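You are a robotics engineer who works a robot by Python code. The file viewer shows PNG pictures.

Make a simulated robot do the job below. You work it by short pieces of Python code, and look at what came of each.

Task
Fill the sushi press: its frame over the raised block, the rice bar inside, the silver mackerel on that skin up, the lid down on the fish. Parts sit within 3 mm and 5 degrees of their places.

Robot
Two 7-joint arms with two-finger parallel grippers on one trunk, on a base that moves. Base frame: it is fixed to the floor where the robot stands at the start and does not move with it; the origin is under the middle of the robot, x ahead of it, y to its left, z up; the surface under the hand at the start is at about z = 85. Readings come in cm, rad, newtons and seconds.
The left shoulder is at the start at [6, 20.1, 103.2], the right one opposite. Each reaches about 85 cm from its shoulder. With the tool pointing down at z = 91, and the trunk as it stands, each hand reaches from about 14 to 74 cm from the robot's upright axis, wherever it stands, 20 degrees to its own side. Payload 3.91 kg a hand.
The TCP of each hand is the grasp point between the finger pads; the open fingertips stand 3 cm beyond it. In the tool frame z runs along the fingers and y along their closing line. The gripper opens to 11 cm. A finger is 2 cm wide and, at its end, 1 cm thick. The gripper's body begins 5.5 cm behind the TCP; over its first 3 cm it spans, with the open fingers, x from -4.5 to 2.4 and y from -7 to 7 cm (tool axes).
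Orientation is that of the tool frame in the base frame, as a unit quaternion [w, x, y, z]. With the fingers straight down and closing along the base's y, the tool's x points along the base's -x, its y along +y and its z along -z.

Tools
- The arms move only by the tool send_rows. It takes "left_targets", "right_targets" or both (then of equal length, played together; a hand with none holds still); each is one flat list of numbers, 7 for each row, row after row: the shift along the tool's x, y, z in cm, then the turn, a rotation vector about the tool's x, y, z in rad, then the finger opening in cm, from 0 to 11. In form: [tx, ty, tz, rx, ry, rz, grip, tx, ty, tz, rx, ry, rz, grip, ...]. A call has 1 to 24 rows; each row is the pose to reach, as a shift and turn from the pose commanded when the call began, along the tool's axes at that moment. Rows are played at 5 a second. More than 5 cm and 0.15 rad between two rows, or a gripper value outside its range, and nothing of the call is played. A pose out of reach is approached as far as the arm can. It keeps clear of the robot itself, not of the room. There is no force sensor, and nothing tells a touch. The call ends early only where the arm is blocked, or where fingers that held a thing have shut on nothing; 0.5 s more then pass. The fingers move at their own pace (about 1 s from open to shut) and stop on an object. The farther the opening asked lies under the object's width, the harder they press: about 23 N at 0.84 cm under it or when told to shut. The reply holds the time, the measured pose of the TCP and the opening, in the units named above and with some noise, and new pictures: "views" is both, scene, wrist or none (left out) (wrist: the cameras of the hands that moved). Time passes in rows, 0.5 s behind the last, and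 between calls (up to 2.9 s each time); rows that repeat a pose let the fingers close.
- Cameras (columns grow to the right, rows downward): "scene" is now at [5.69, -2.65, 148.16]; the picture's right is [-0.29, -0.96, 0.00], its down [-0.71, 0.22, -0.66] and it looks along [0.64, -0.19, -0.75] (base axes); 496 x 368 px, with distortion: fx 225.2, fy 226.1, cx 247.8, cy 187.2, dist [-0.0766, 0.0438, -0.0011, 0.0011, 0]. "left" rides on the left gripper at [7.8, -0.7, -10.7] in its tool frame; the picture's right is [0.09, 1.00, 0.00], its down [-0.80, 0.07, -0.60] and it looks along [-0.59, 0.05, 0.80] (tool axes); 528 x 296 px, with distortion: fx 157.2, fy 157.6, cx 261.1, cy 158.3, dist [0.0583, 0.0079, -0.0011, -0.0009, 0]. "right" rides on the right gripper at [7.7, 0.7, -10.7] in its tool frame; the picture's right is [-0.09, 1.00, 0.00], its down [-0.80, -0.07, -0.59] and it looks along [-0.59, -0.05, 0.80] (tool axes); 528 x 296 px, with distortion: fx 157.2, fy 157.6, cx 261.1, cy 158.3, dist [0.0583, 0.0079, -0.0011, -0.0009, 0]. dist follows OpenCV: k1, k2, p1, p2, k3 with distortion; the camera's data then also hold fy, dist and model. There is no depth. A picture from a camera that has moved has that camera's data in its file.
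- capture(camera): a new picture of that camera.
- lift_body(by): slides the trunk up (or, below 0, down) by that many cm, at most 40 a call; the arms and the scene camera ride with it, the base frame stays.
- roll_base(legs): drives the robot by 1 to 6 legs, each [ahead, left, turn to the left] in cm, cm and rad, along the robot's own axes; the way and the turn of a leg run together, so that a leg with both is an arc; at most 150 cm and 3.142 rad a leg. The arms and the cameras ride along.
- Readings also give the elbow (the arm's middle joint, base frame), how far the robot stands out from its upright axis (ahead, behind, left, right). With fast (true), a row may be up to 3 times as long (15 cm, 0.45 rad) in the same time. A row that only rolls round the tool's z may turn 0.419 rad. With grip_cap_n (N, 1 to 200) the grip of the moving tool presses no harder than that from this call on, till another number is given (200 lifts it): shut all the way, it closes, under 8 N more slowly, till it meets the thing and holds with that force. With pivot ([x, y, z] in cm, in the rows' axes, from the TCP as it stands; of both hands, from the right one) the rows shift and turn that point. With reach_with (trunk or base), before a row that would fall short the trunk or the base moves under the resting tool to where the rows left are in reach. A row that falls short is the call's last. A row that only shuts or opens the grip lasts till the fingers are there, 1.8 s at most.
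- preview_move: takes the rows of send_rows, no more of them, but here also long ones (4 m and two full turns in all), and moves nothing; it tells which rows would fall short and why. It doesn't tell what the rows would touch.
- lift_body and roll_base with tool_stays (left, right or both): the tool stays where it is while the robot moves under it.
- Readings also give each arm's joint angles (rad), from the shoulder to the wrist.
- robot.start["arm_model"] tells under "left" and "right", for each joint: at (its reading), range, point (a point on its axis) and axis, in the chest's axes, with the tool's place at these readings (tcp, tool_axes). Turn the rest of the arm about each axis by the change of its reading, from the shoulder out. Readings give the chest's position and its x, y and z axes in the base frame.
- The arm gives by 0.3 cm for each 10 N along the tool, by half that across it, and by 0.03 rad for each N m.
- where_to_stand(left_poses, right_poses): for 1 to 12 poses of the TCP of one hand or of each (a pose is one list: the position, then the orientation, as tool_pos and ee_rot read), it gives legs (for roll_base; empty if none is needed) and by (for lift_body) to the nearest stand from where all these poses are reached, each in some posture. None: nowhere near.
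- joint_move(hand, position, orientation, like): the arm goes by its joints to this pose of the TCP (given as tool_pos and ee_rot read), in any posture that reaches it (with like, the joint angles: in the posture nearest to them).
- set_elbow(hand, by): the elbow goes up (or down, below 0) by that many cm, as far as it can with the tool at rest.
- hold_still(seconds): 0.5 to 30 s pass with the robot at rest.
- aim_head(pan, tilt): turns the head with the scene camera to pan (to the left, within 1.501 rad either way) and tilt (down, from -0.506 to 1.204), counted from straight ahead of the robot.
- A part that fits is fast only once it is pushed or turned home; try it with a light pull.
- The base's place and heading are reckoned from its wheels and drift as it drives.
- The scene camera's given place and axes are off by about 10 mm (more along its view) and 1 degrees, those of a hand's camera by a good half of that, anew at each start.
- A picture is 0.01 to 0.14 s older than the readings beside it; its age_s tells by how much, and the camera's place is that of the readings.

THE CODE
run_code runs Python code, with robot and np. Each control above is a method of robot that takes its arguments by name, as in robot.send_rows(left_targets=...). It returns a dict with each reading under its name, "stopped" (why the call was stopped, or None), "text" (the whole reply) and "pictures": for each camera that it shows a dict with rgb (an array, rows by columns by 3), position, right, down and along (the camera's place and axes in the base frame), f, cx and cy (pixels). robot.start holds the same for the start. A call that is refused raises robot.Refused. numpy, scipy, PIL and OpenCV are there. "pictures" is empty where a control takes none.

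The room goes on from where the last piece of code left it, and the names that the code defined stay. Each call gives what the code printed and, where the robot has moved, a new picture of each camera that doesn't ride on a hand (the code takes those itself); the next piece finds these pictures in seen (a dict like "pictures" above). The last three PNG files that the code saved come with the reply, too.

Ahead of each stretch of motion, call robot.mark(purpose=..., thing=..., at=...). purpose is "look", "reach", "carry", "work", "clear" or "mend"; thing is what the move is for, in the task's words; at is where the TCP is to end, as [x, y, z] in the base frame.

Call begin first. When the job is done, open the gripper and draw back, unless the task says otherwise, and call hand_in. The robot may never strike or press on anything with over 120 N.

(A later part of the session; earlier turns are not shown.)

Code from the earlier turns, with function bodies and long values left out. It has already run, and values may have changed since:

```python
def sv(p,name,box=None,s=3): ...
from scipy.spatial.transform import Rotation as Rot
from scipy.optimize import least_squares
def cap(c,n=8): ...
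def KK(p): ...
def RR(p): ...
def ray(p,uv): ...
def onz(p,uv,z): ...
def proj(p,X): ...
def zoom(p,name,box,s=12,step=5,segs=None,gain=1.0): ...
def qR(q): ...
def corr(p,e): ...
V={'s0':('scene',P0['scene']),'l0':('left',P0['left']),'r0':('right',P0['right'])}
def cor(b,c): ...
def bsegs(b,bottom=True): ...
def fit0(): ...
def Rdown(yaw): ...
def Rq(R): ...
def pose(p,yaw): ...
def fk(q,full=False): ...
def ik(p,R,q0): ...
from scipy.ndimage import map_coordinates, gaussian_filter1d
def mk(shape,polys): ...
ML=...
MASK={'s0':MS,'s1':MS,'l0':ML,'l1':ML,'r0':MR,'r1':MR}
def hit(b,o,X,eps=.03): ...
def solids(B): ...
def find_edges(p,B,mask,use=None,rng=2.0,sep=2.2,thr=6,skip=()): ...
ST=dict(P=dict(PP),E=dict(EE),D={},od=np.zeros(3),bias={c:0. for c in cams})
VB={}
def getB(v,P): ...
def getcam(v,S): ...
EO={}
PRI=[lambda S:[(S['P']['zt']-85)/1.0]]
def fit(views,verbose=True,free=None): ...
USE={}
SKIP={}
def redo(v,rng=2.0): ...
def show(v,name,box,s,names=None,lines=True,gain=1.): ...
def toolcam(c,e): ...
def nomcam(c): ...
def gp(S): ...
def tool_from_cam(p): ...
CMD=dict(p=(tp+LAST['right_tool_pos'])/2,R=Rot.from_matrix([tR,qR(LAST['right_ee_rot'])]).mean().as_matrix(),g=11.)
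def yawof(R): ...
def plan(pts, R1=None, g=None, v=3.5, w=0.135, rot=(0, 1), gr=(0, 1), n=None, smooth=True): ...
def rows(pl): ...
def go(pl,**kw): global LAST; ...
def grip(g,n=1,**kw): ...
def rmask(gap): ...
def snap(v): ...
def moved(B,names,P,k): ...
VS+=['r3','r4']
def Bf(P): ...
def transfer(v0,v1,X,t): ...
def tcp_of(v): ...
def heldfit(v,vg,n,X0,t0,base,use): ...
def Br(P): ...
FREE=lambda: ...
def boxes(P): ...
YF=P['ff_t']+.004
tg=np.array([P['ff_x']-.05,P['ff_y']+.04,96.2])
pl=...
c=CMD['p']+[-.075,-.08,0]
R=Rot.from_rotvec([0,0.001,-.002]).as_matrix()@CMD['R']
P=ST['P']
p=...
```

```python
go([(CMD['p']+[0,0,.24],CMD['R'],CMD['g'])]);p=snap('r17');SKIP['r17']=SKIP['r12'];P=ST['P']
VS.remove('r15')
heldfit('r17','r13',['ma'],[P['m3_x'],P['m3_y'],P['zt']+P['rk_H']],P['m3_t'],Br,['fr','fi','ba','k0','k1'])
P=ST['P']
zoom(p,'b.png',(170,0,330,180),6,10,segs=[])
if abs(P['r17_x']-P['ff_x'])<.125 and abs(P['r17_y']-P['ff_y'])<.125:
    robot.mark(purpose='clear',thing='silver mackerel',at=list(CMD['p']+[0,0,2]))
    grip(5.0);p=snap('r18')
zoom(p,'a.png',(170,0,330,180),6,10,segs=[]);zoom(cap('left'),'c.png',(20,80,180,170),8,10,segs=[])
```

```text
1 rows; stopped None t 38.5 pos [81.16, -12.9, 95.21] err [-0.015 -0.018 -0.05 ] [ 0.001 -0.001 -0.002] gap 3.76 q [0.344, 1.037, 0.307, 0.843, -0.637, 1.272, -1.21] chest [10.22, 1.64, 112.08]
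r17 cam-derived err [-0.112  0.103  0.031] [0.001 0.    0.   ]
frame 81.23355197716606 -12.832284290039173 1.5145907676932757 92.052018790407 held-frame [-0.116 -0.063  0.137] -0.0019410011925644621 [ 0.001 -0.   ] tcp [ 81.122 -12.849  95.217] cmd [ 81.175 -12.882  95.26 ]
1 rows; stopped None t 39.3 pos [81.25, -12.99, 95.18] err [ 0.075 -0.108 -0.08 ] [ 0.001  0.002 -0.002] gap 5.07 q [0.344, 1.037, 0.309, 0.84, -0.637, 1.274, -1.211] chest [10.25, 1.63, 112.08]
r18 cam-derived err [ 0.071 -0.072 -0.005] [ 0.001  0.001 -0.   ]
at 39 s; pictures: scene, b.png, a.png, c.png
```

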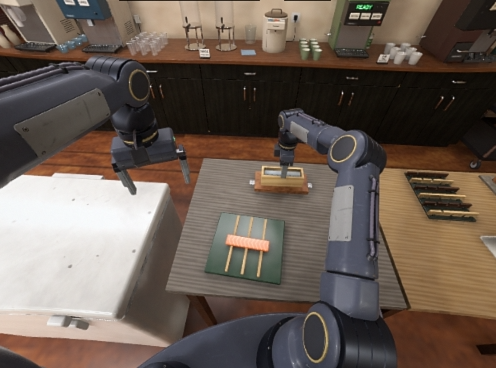

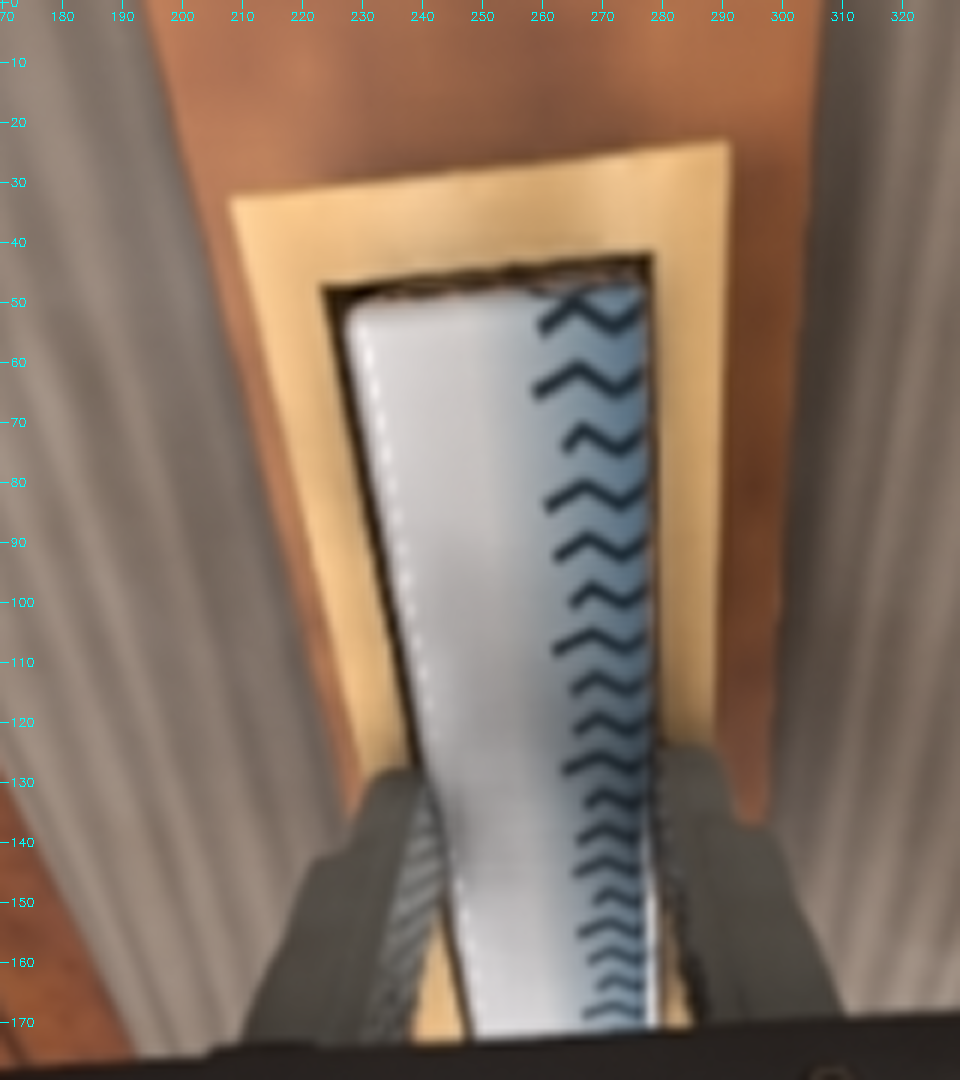

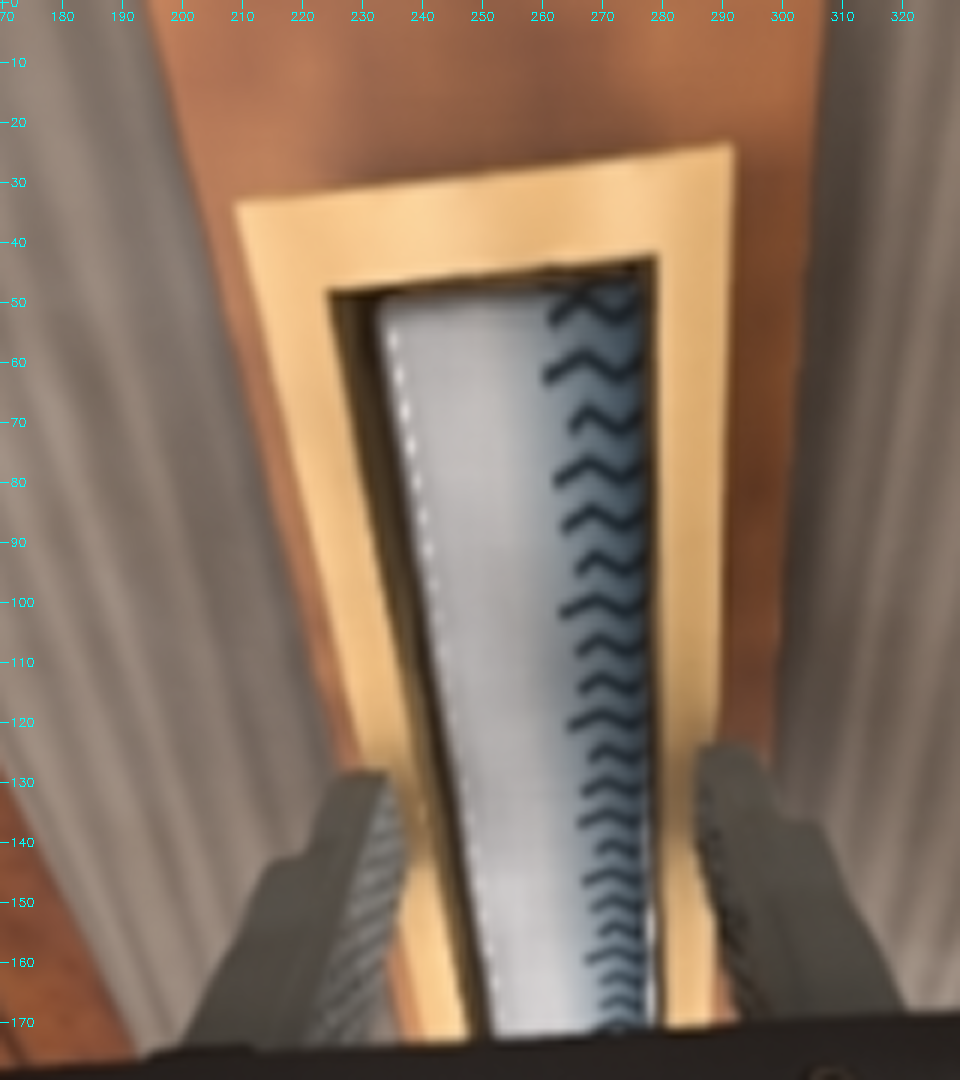

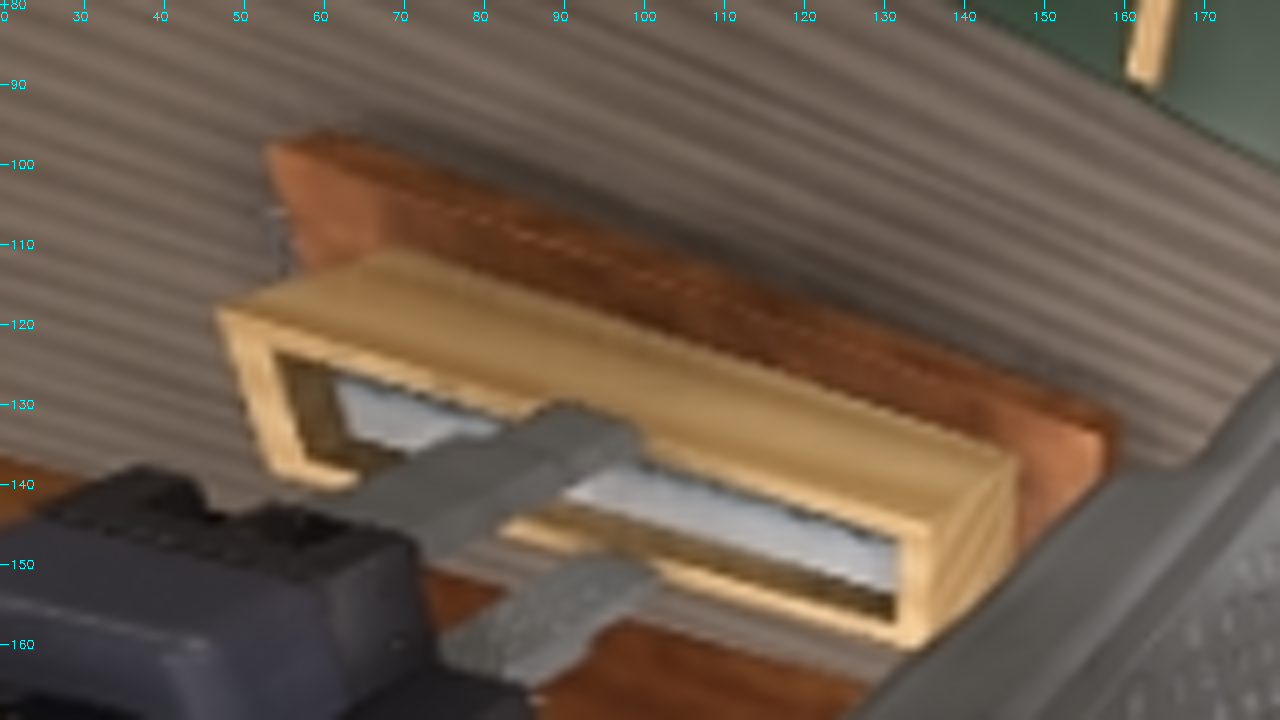

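```python
P=ST['P'];P.update(mf_x=P['r17_x'],mf_y=P['r17_y'],mf_z=P['rf_z']+P['ri_H']+.2,mf_t=P['r17_t'])
def Bm(P): return moved(Br(P),['ma'],P,'mf')
VB['r18']=Bm;USE['r18']=['fr','fi','ba','k0','k1'];SKIP['r18']=SKIP['r12'];VS.remove('r16');VS.append('r18')
for rg in[2.2,1.3]:
    redo('r18',rg);fit(VS,verbose=False,free=FREE())
P=ST['P']
# rigid shift of the skin pattern between the pictures before and after the release
a,b=getcam('r17',ST),getcam('r18',ST);c0=np.array([P['r17_x'],P['r17_y'],P['r17_z']+.65])
G=np.array([[u,v,0] for u in np.linspace(-1.5,-.1,15) for v in np.linspace(-6.6,2,90)])@Rot.from_euler('z',P['r17_t']).as_matrix().T
def smp(q,X):
    u=proj(q,X);s=map_coordinates(q['rgbf'].mean(2),[u[:,1],u[:,0]],order=1).reshape(15,90);s=s-gaussian_filter1d(s,6,axis=1);return (s/s.std()).ravel()
s0=smp(a,c0+G);f=lambda x:smp(b,c0+x[:3]+G@Rot.from_rotvec(x[3:]).as_matrix().T)-s0
s=min([least_squares(f,[0,0,z,0,0,0],diff_step=None,x_scale=[1,1,1,.1,.1,.1]) for z in(-1.6,-1.8,-2.,-2.2)],key=lambda s:s.cost)
print('fish shift',s.x,np.sqrt(2*s.cost/len(s0)),'fish top',c0+s.x[:3],'block',P['ba_x'],P['ba_y'],'frame',P['ff_x'],P['ff_y'])
FT=c0+s.x[:3]
assert s.x[2]<-1.6
GL=np.array([P['lid_x']-.03,P['lid_y']-.04,89.85]);c=CMD['p']
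robot.mark(purpose='reach',thing='lid',at=list(GL))
pl=plan([c+[0,0,4],c+[-9,-8,4],np.r_[GL[:2],97],np.r_[GL[:2],95],GL],Rdown(P['lid_t']),3.6,rot=(.1,.85),gr=(.4,.75),v=3.8,w=.145)
print([(q[0].round(1).tolist()) for q in pl],robot.preview_move(right_targets=rows(pl))['text'])
pl+=[(pl[-1][0],pl[-1][1],.6)]
go(pl,grip_cap_n=18);p=snap('r19')
P.update(l9_x=P['lid_x'],l9_y=P['lid_y'],l9_t=P['lid_t'])
VB['r19']=lambda P:moved(Bm(P),['lid','h'],{**P,'l9_z':P['zt']},'l9');USE['r19']=['lid','h'];SKIP['r19']=SKIP['r12']
show('r19','a.png',(0,0,528,190),3);zoom(p,'b.png',(170,0,330,180),6,10,segs=[])
```

```text
fish shift [-0.054 -0.019 -1.777 -0.006 -0.006 -0.001] 0.22013289351020446 fish top [ 81.064 -12.914  91.062] block 81.15795516041675 -12.920655703553278 frame 81.24788913936581 -12.846279894283464
[[81.1, -12.9, 95.6], [80.7, -13.3, 96.5], [79.5, -14.4, 97.3], [77.6, -16.0, 97.8], [75.2, -18.2, 98.1], [72.6, -20.5, 98.1], [70.0, -22.8, 98.0], [67.4, -25.1, 97.7], [64.8, -27.4, 97.3], [62.3, -29.6, 96.8], [59.8, -31.9, 95.9], [57.5, -33.9, 94.7], [56.1, -35.1, 93.0], [55.7, -35.4, 91.3], [55.7, -35.4, 90.2], [55.7, -35.4, 89.8]] every row is in reach
17 rows; stopped None t 43.7 pos [55.66, -35.34, 89.85] err [-0.043  0.11   0.   ] [0.002 0.002 0.001] gap 1.73 q [0.796, 0.483, -0.023, 1.855, -0.421, 0.585, -0.304] chest [10.17, 1.38, 112.26]
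r19 cam-derived err [-0.09   0.109 -0.025] [0.001 0.002 0.001]
at 44 s; pictures: scene, a.png, b.png
```

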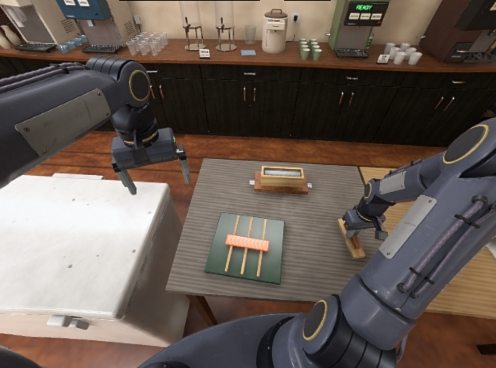

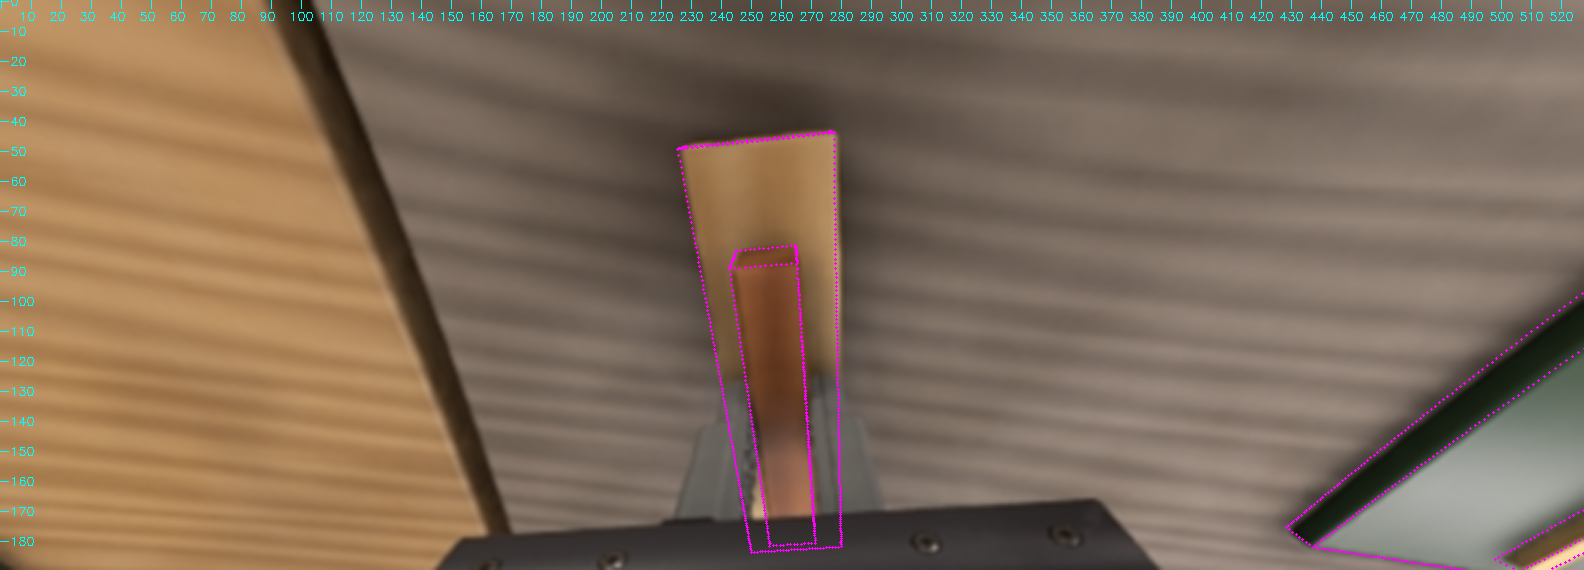

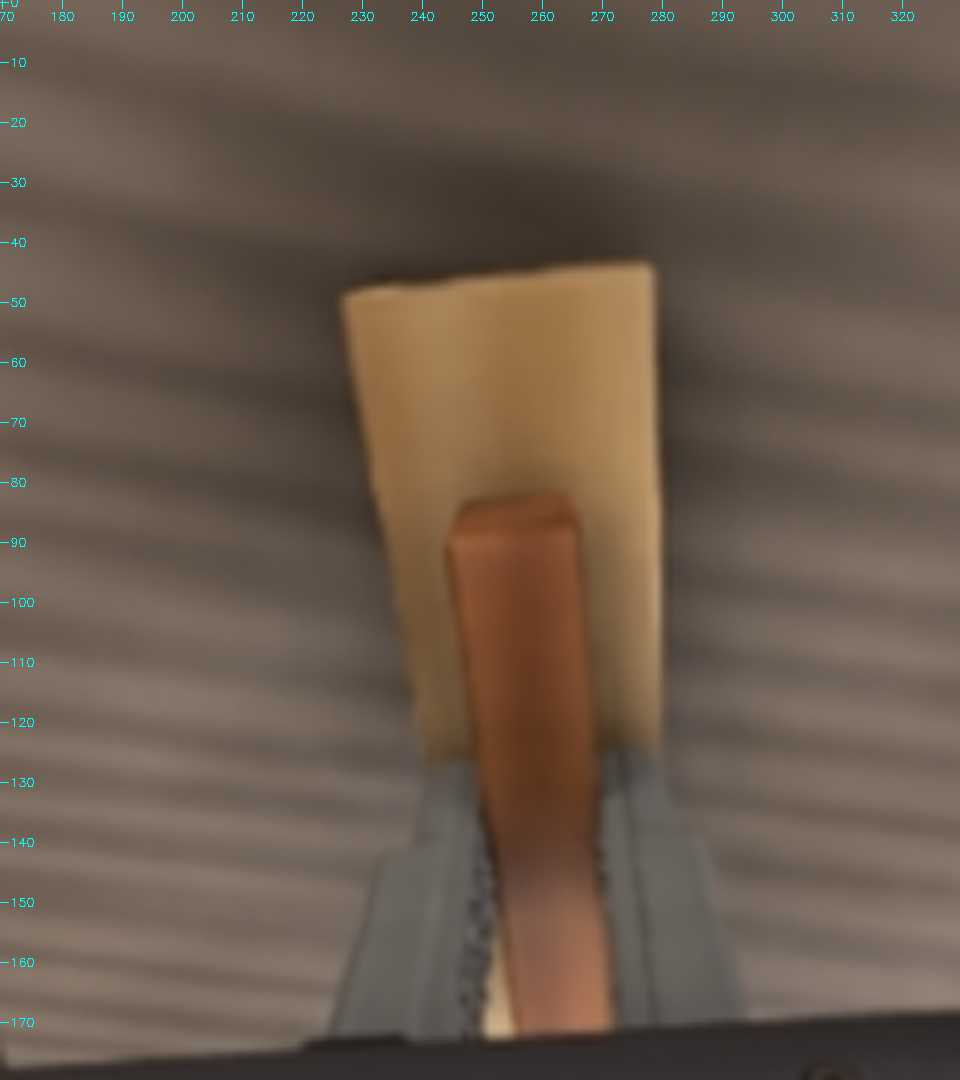

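```python
FORCE={}
def redo(v,rng=2.0):
    q=getcam(v,ST);B=getB(v,ST['P'])
    o=find_edges(q,B,MASK[v],use=USE.get(v),rng=rng,sep=2.2 if v[0]!='r' else 2.8,skip=SKIP.get(v,()))
    if v in FORCE:
        o=[k for k in o if (k[0],k[1]) not in FORCE[v]]+[k for k in find_edges(q,B,MASK[v],use=[n for n,e in FORCE[v]],rng=rng,sep=0) if (k[0],k[1]) in FORCE[v]]
    EO[v]=o
FORCE['r19']={('lid',2)};VS.append('r19')
PRI.append(lambda S:[(S['P']['l9_x']-S['P']['lid_x'])/.04])
for rg in[2.2,1.3]:
    redo('r19',rg);fit(VS,verbose=False,free=FREE())
P=ST['P'];tp,tR=tcp_of('r19');off=tR.T@(np.array([P['l9_x'],P['l9_y'],P['zt']])-tp);print({k:round(float(P[k]),3) for k in P if k[:2] in('li','l9','h_','fr')},off,P['l9_t']-yawof(tR))
YL=P['ff_t']-(P['l9_t']-yawof(tR));RL=Rdown(YL)
tg=np.array([P['ff_x']-.05,P['ff_y']+.02,92.1+.6])-RL@off;c=CMD['p']
pl=plan([c+[0,0,6],c+[3,3,11],tg+[-4,-4,4],tg+[0,0,3],tg],RL,v=3.5,rot=(.1,.85),w=.145)
print([(q[0].round(1).tolist()) for q in pl],robot.preview_move(right_targets=rows(pl))['text'])
assert np.abs(off[:2]).max()<.3
robot.mark(purpose='carry',thing='lid',at=[tg[0],tg[1],96.0])
go(pl);p=snap('r20');SKIP['r20']=SKIP['r12']
heldfit('r20','r19',['lid','h'],[P['l9_x'],P['l9_y'],P['zt']],P['l9_t'],Bm,['fr','ba','k0','k1'])
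show('r20','a.png',(170,0,330,180),6);zoom(p,'b.png',(200,15,305,135),9,10,segs=[])
V['l20']=('left',cap('left'));VB['l20']=VB['r20'];show('l20','c.png',(20,80,180,170),8)
```

```text
{'fr_x': 56.842, 'fr_y': -20.056, 'fr_t': -0.268, 'fr_A': 16.747, 'fr_B': 5.983, 'fr_H': 5.16, 'fr_w': 0.869, 'lid_x': 55.727, 'lid_y': -35.407, 'lid_t': 0.125, 'lid_A': 14.871, 'lid_B': 4.072, 'lid_H': 1.435, 'h_A': 9.954, 'h_B': 1.763, 'h_H': 2.178, 'l9_x': 55.719, 'l9_y': -35.341, 'l9_t': 0.127} [-0.076 -0.006  4.841] 0.0006951072674984404
[[55.7, -35.4, 90.2], [55.8, -35.4, 91.2], [56.1, -35.1, 92.7], [57.1, -34.2, 94.6], [58.8, -32.6, 96.3], [61.1, -30.6, 97.7], [63.5, -28.5, 98.7], [65.9, -26.4, 99.4], [68.4, -24.2, 99.8], [70.9, -22.0, 100.1], [73.4, -19.9, 100.3], [75.9, -17.7, 100.2], [78.1, -15.7, 100.0], [79.8, -14.2, 99.5], [80.8, -13.3, 98.7], [81.2, -12.9, 97.9], [81.2, -12.9, 97.5]] every row is in reach
17 rows; stopped None t 47.6 pos [81.3, -12.82, 97.59] err [0.116 0.083 0.049] [ 0.003 -0.006 -0.006] gap 1.72 q [0.332, 1.007, 0.321, 0.827, -0.635, 1.316, -1.208] chest [10.29, 1.62, 112.21]
r20 cam-derived err [-0.049 -0.01   0.17 ] [ 0.003 -0.005 -0.005]
frame 81.22797124851017 -12.861153263337032 1.5145575040835748 92.04494629595858 held-frame [0.075 0.139 0.781] -0.004319814498477292 [ 0.005 -0.007] tcp [ 81.261 -12.823  97.668] cmd [ 81.184 -12.903  97.541]
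at 48 s; pictures: scene, a.png, b.png, c.png
```

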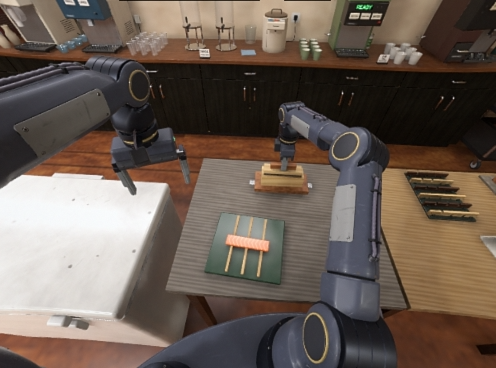

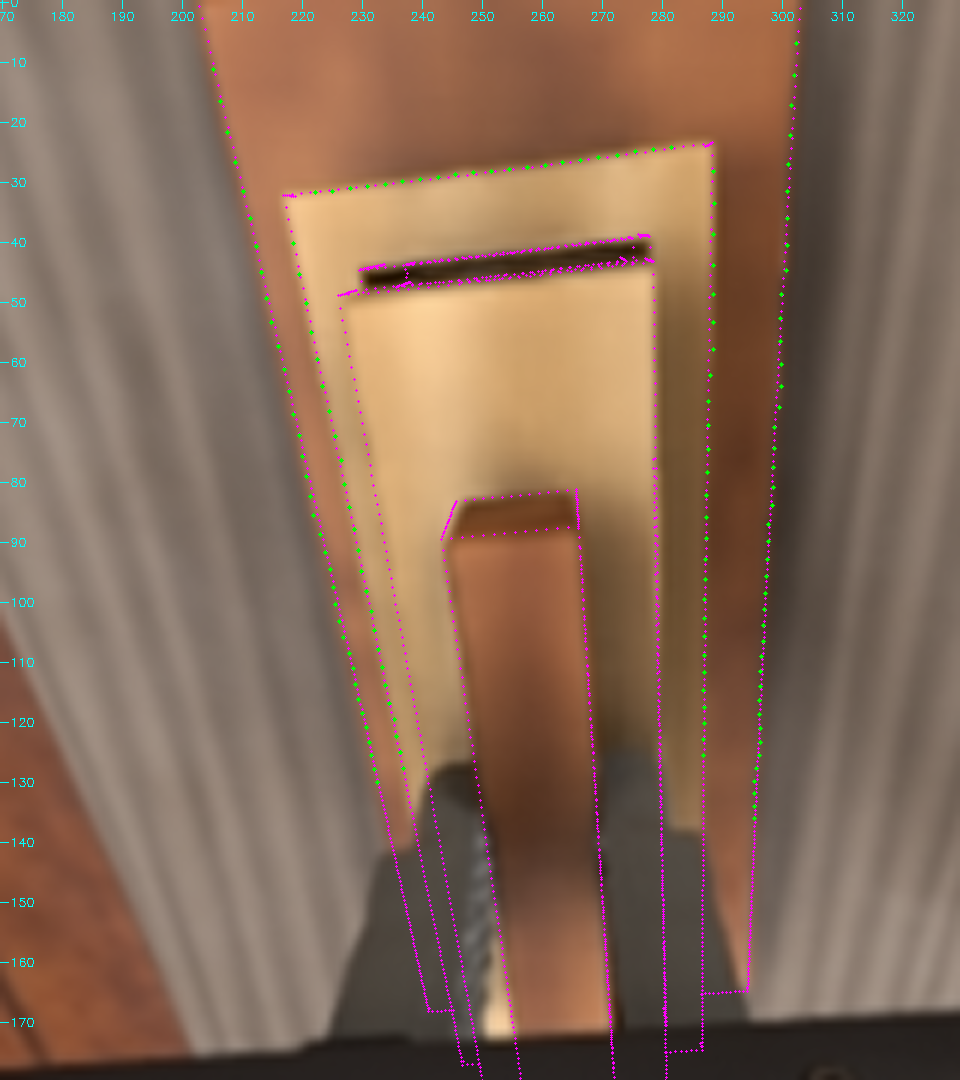

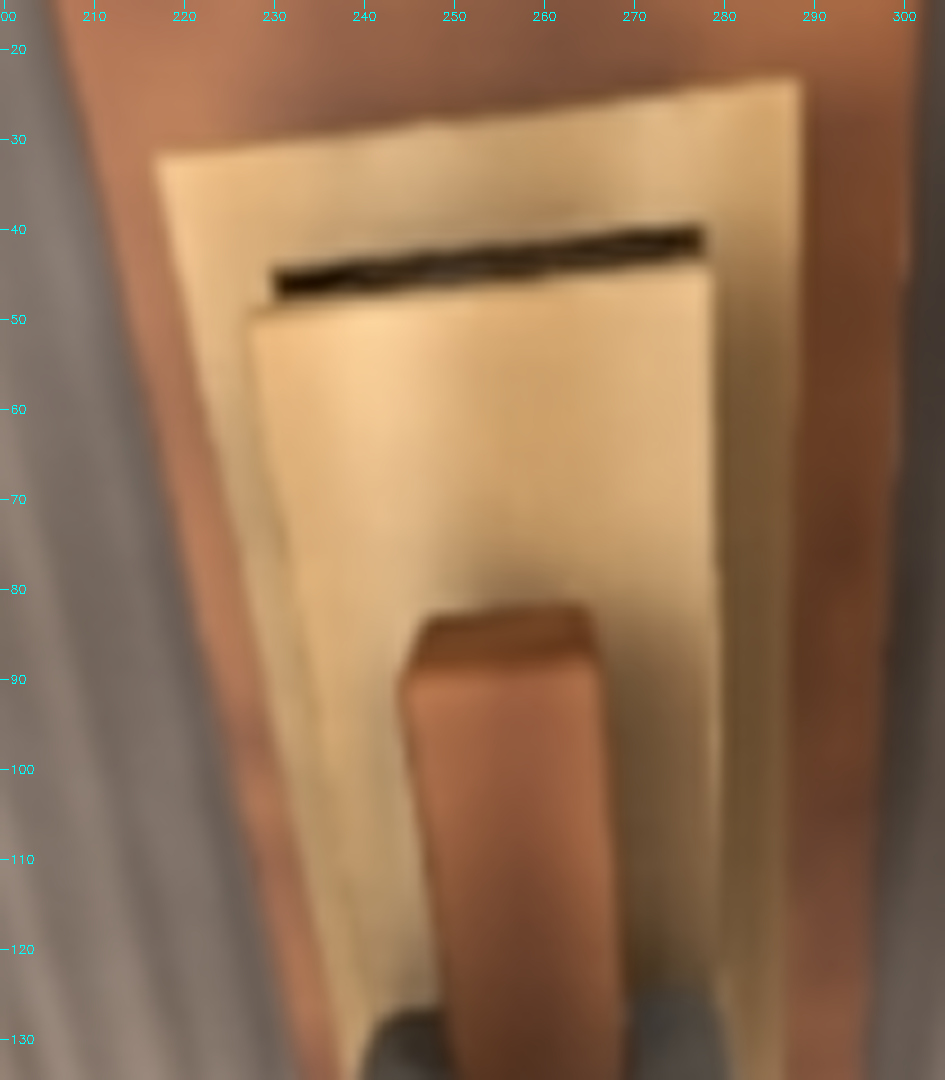

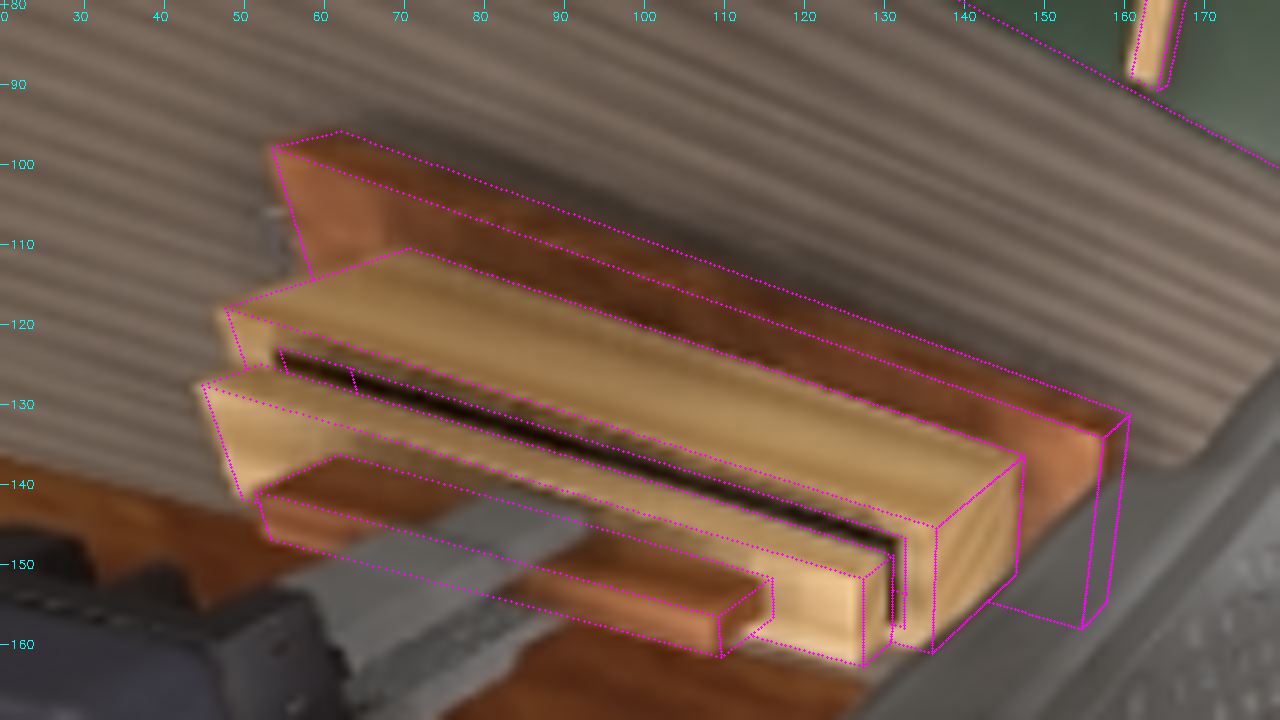

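```python
c0=CMD['p'].copy();c=c0+[-.055,-.12,0];R=Rot.from_rotvec([-.004,.005,.003]).as_matrix()@CMD['R']
go([(c+[0,0,-d],R,CMD['g']) for d in(.25,.5)]);p=snap('r21');SKIP['r21']=SKIP['r12'];P=ST['P']
heldfit('r21','r19',['lid','h'],[P['l9_x'],P['l9_y'],P['zt']],P['l9_t'],Bm,['fr','ba','k0','k1'])
show('r21','a.png',(170,0,330,180),6);zoom(p,'b.png',(200,15,305,135),9,10,segs=[])
```

```text
2 rows; stopped None t 48.4 pos [81.28, -12.94, 97.13] err [0.151 0.083 0.089] [-0.     0.002 -0.   ] gap 1.72 q [0.332, 1.018, 0.316, 0.822, -0.641, 1.321, -1.215] chest [10.29, 1.62, 112.21]
r21 cam-derived err [0.009 0.097 0.116] [-0.001  0.003  0.001]
frame 81.22297698596918 -12.867922988818961 1.5146688350893178 92.05104934263933 held-frame [-0.065  0.038  0.219] 0.004454786220845275 [-0.003  0.005] tcp [ 81.178 -12.885  97.11 ] cmd [ 81.129 -13.023  97.041]
at 48 s; pictures: scene, a.png, b.png
```

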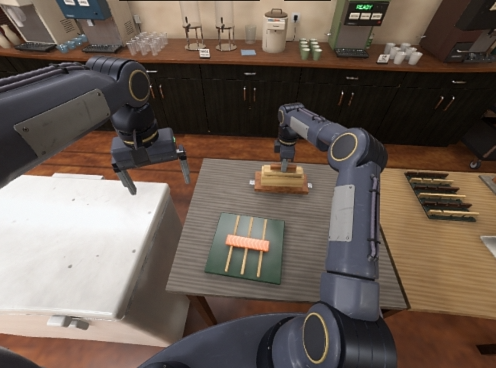

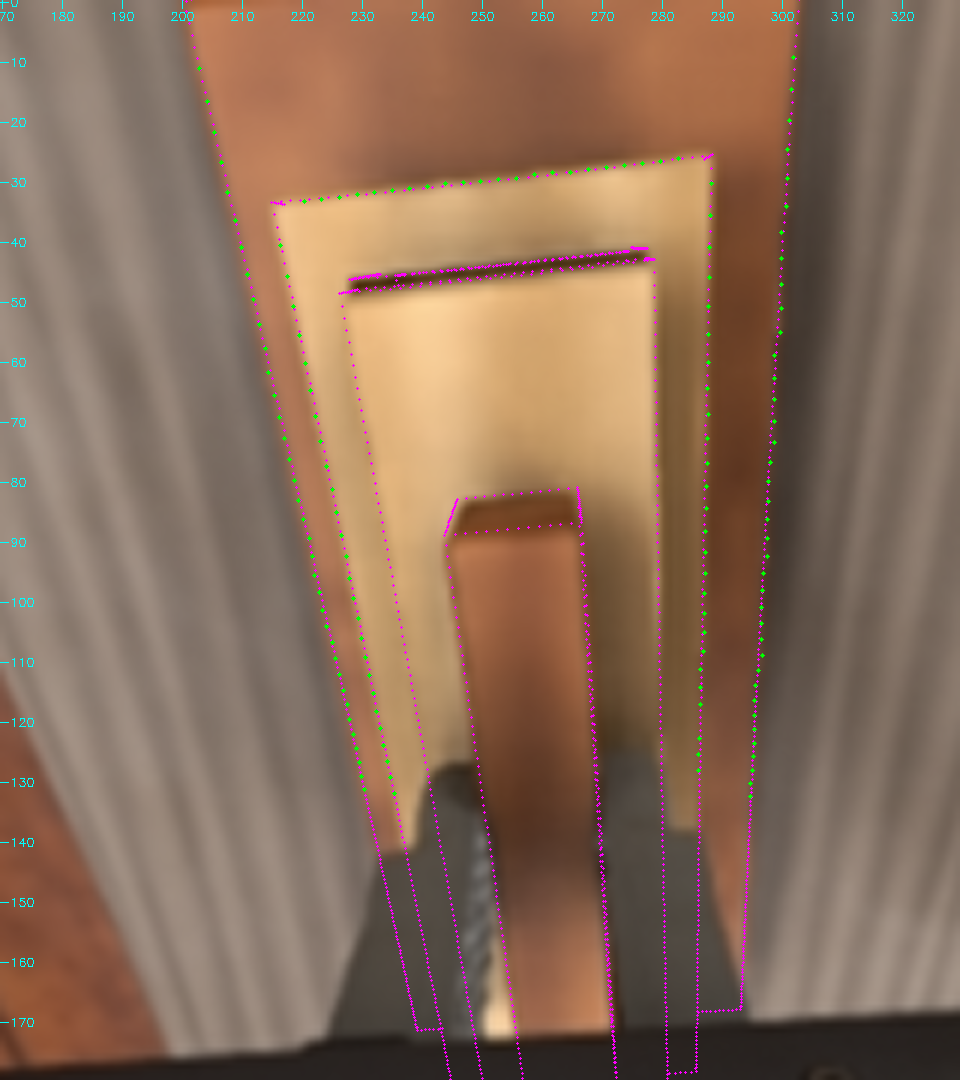

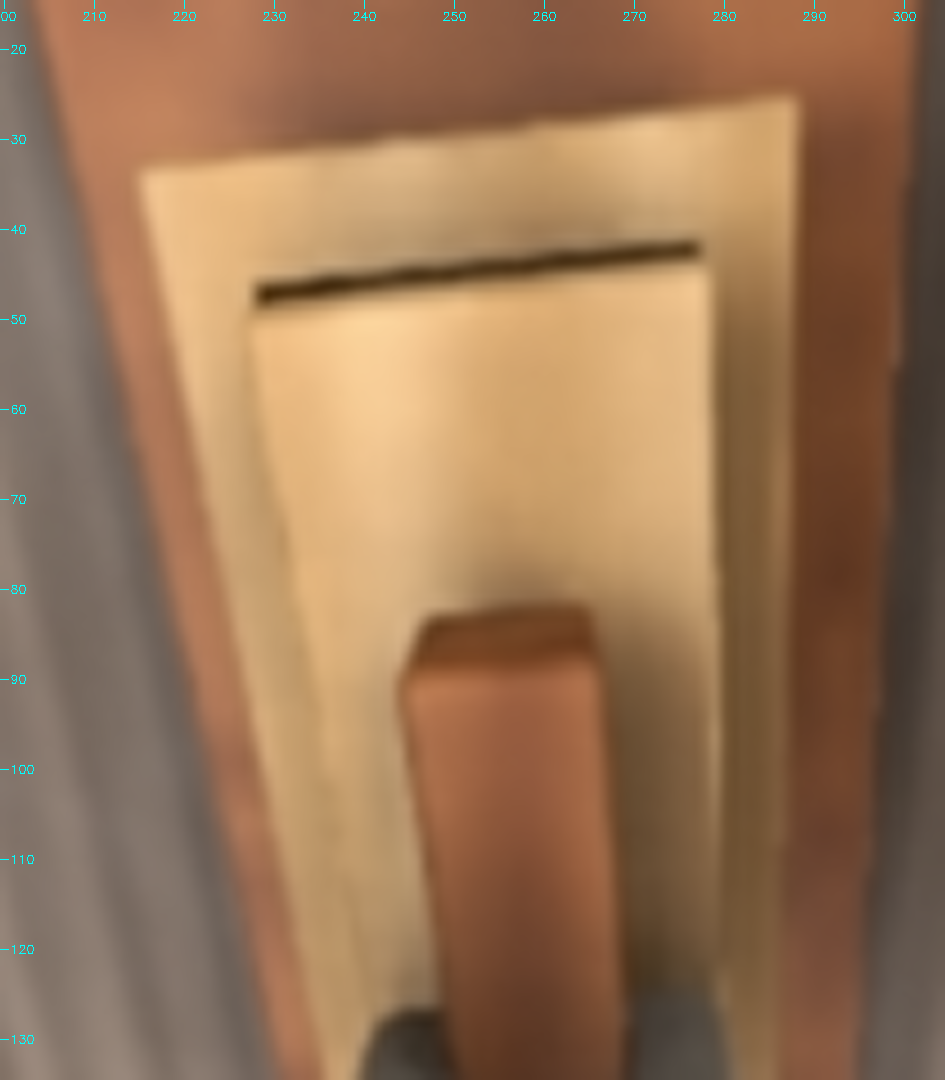

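```python
c=CMD['p']+[.035,-.05,0];R=Rot.from_rotvec([0,-.002,-.002]).as_matrix()@CMD['R']
r=go([(c+[0,0,-d],R,CMD['g']) for d in(.08,.3,.55,.75)])
if r['stopped'] is None and r['right_tool_pos'][2]-CMD['p'][2]<.22:
    robot.mark(purpose='work',thing='lid',at=list(c+[0,0,-1.3]))
    r=go([(c+[0,0,-d],R,CMD['g']) for d in(1.05,1.3,1.5)])
p=snap('r22');SKIP['r22']=SKIP['r12'];P=ST['P'];VS.remove('r20')
heldfit('r22','r19',['lid','h'],[P['l9_x'],P['l9_y'],P['zt']],P['l9_t'],Bm,['fr','ba','k0','k1'])
show('r22','a.png',(170,0,330,180),6);zoom(p,'b.png',(200,15,305,135),9,10,segs=[]);zoom(cap('left'),'c.png',(20,80,180,170),8,10,segs=[])
```

```text
4 rows; stopped None t 49.5 pos [81.35, -13.09, 96.31] err [ 0.186 -0.017  0.019] [-0.001  0.006  0.005] gap 1.72 q [0.337, 1.03, 0.314, 0.82, -0.641, 1.309, -1.218] chest [10.29, 1.62, 112.21]
3 rows; stopped None t 50.3 pos [81.33, -13.06, 95.99] err [0.166 0.013 0.449] [0.003 0.001 0.003] gap 1.72 q [0.344, 1.033, 0.314, 0.827, -0.639, 1.295, -1.22] chest [10.15, 1.57, 112.34]
r22 cam-derived err [-0.099 -0.135  0.474] [0.004 0.001 0.003]
frame 81.22410415202236 -12.864782814407896 1.514857481735311 92.05128465308862 held-frame [-0.059 -0.197 -0.896] 0.0037178941007849353 [0.002 0.002] tcp [ 81.17  -13.138  95.992] cmd [ 81.164 -13.073  95.541]
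at 50 s; pictures: scene, a.png, b.png, c.png
```

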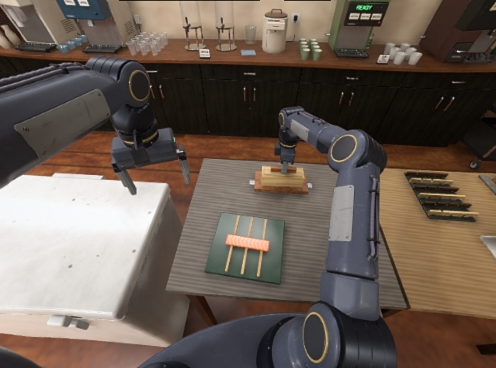

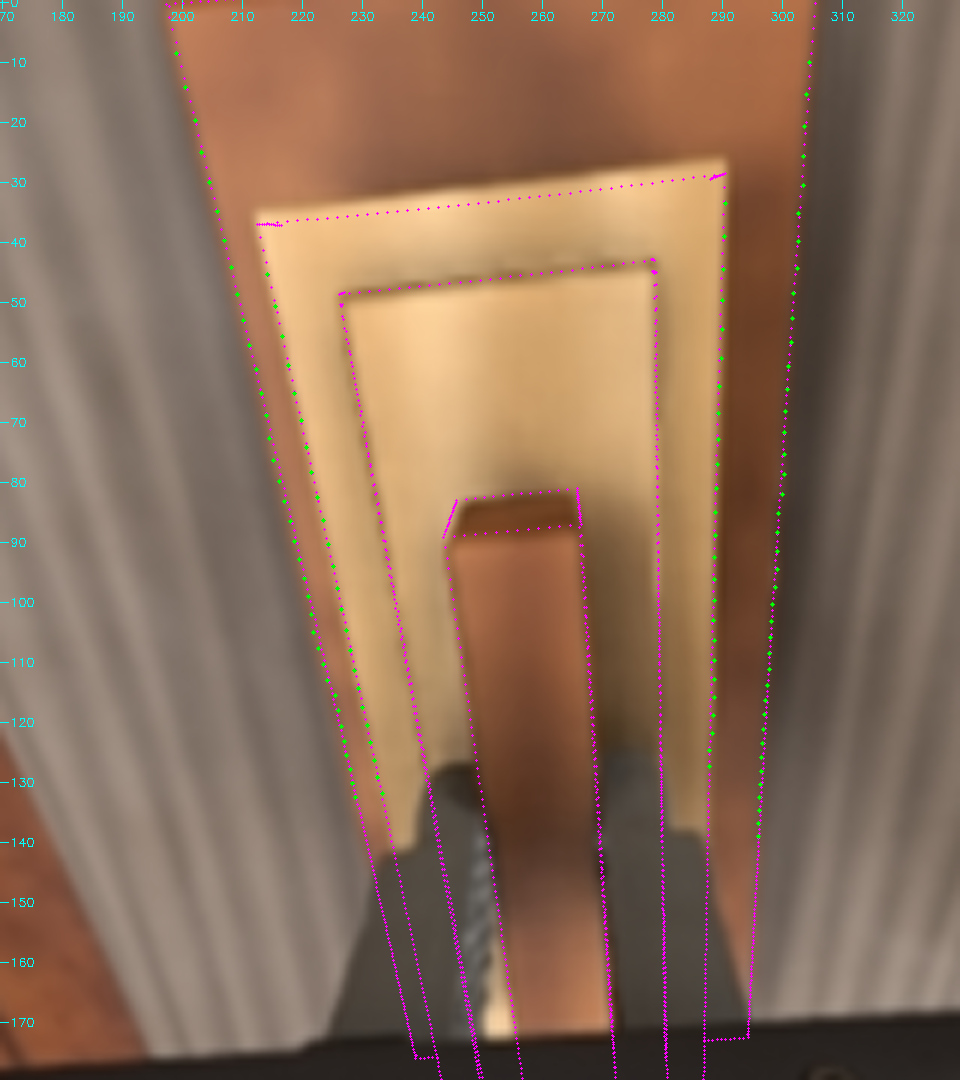

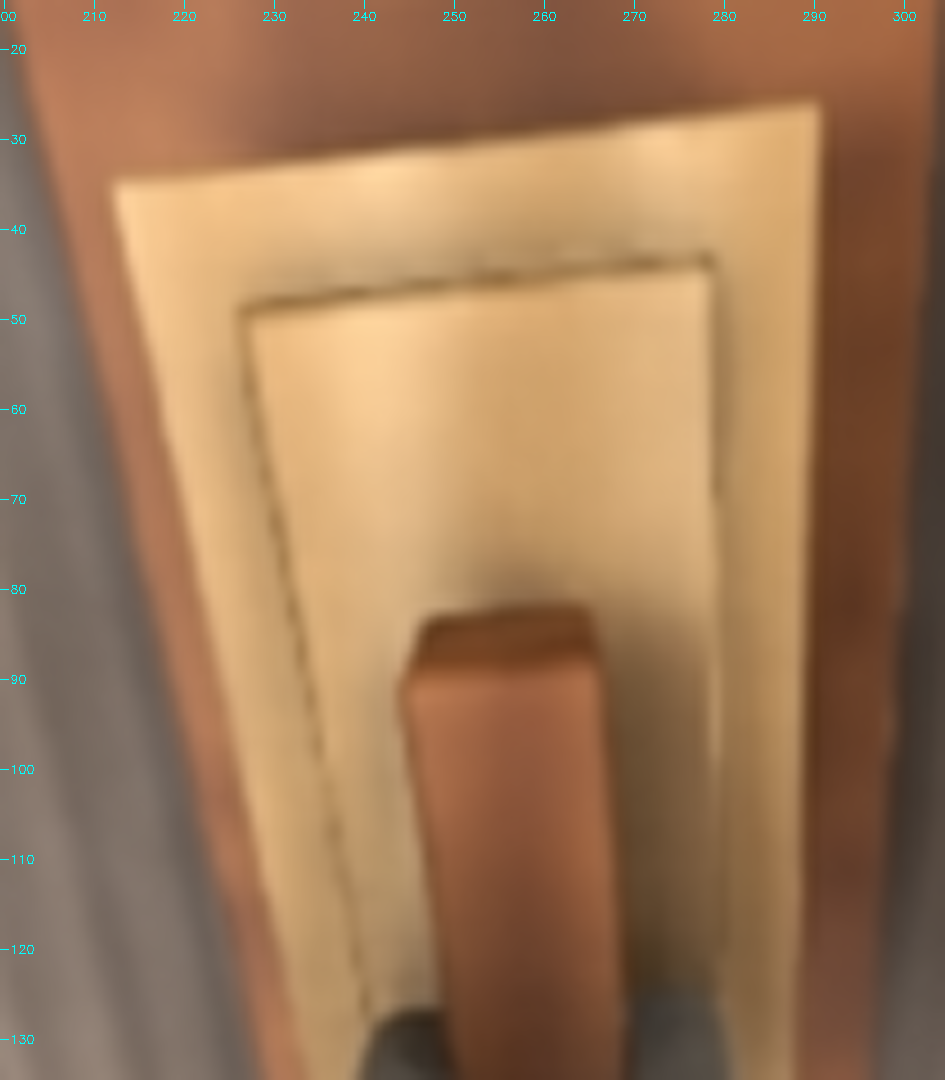

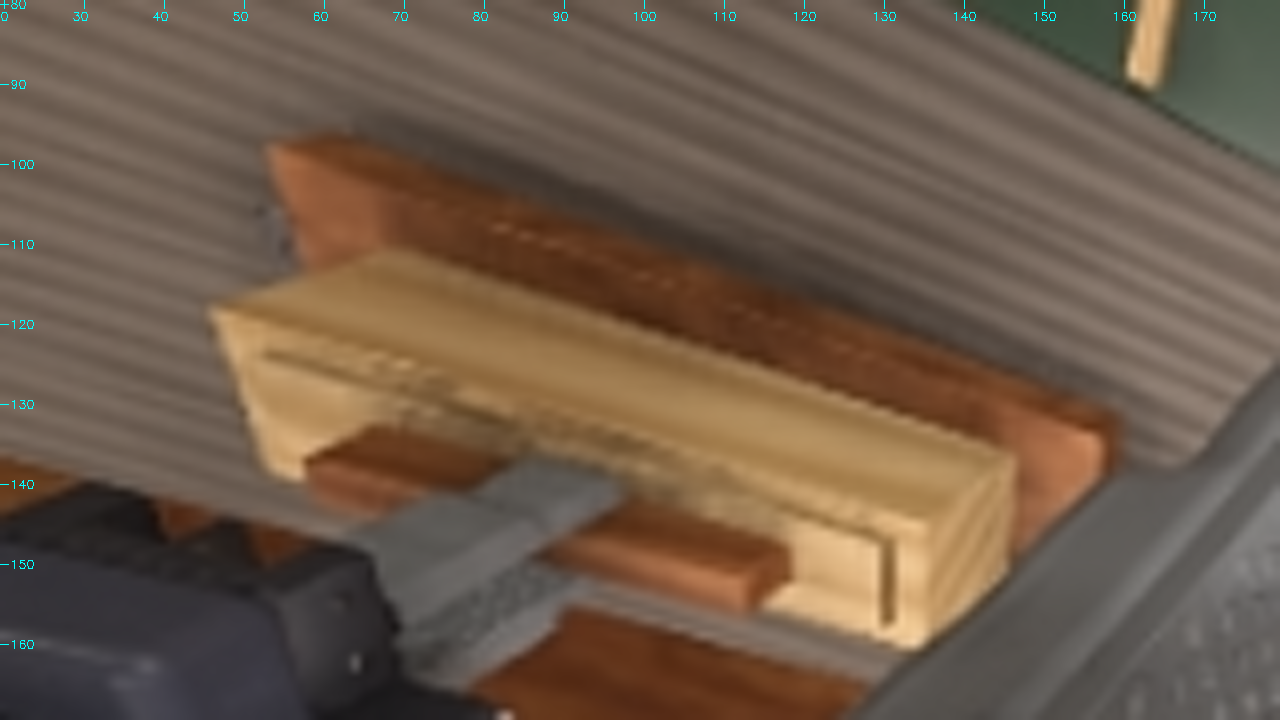

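```python
tg=np.array([75.,-15.5,109.])
robot.mark(purpose='clear',thing='lid',at=list(tg))
c=CMD['p']+[0,.04,.35]
go([(c,CMD['R'],CMD['g']),(c,CMD['R'],4.5)])
pl=plan([c+[0,0,5],c+[0,0,9],tg],None,8.,gr=(0,.7))
go(pl);p=snap('r23');P=ST['P']
P.update(fe_x=P['ff_x'],fe_y=P['ff_y']-.15,fe_t=P['ff_t'],fe_z=P['zt']+P['ba_H'],le_x=P['r22_x'],le_y=P['r22_y'],le_z=P['r22_z'],le_t=P['r22_t'])
def Be(P): return moved(moved(Bm(P),['fr','fi'],P,'fe'),['lid','h'],P,'le')
V['l23']=('left',cap('left'));MASK['l23']=ML|mk((296,528),[[(0,120),(45,120),(60,150),(110,165),(110,200),(0,200)]])
for v in('r23','l23'): VB[v]=Be;USE[v]=['fr','ba','h'];SKIP[v]=SKIP['r12']
show('r23','a.png',(130,30,330,180),7);show('l23','c.png',(20,80,180,170),8);zoom(p,'b.png',(0,0,528,190),3,10,segs=[])
```

```text
2 rows; stopped None t 51.2 pos [81.29, -12.99, 95.89] err [ 0.126  0.043 -0.001] [-0.004  0.003  0.001] gap 4.52 q [0.337, 1.035, 0.309, 0.827, -0.644, 1.297, -1.215] chest [10.14, 1.63, 112.29]
7 rows; stopped None t 53.1 pos [74.8, -15.45, 108.95] err [-0.2   0.05 -0.05] [-0.006 -0.007  0.002] gap 7.94 q [0.365, 0.674, 0.377, 1.084, -0.599, 1.419, -1.185] chest [10.21, 1.59, 112.01]
r23 cam-derived err [-0.07   0.077  0.108] [-0.005 -0.008  0.002]
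at 53 s; pictures: scene, a.png, c.png, b.png
```

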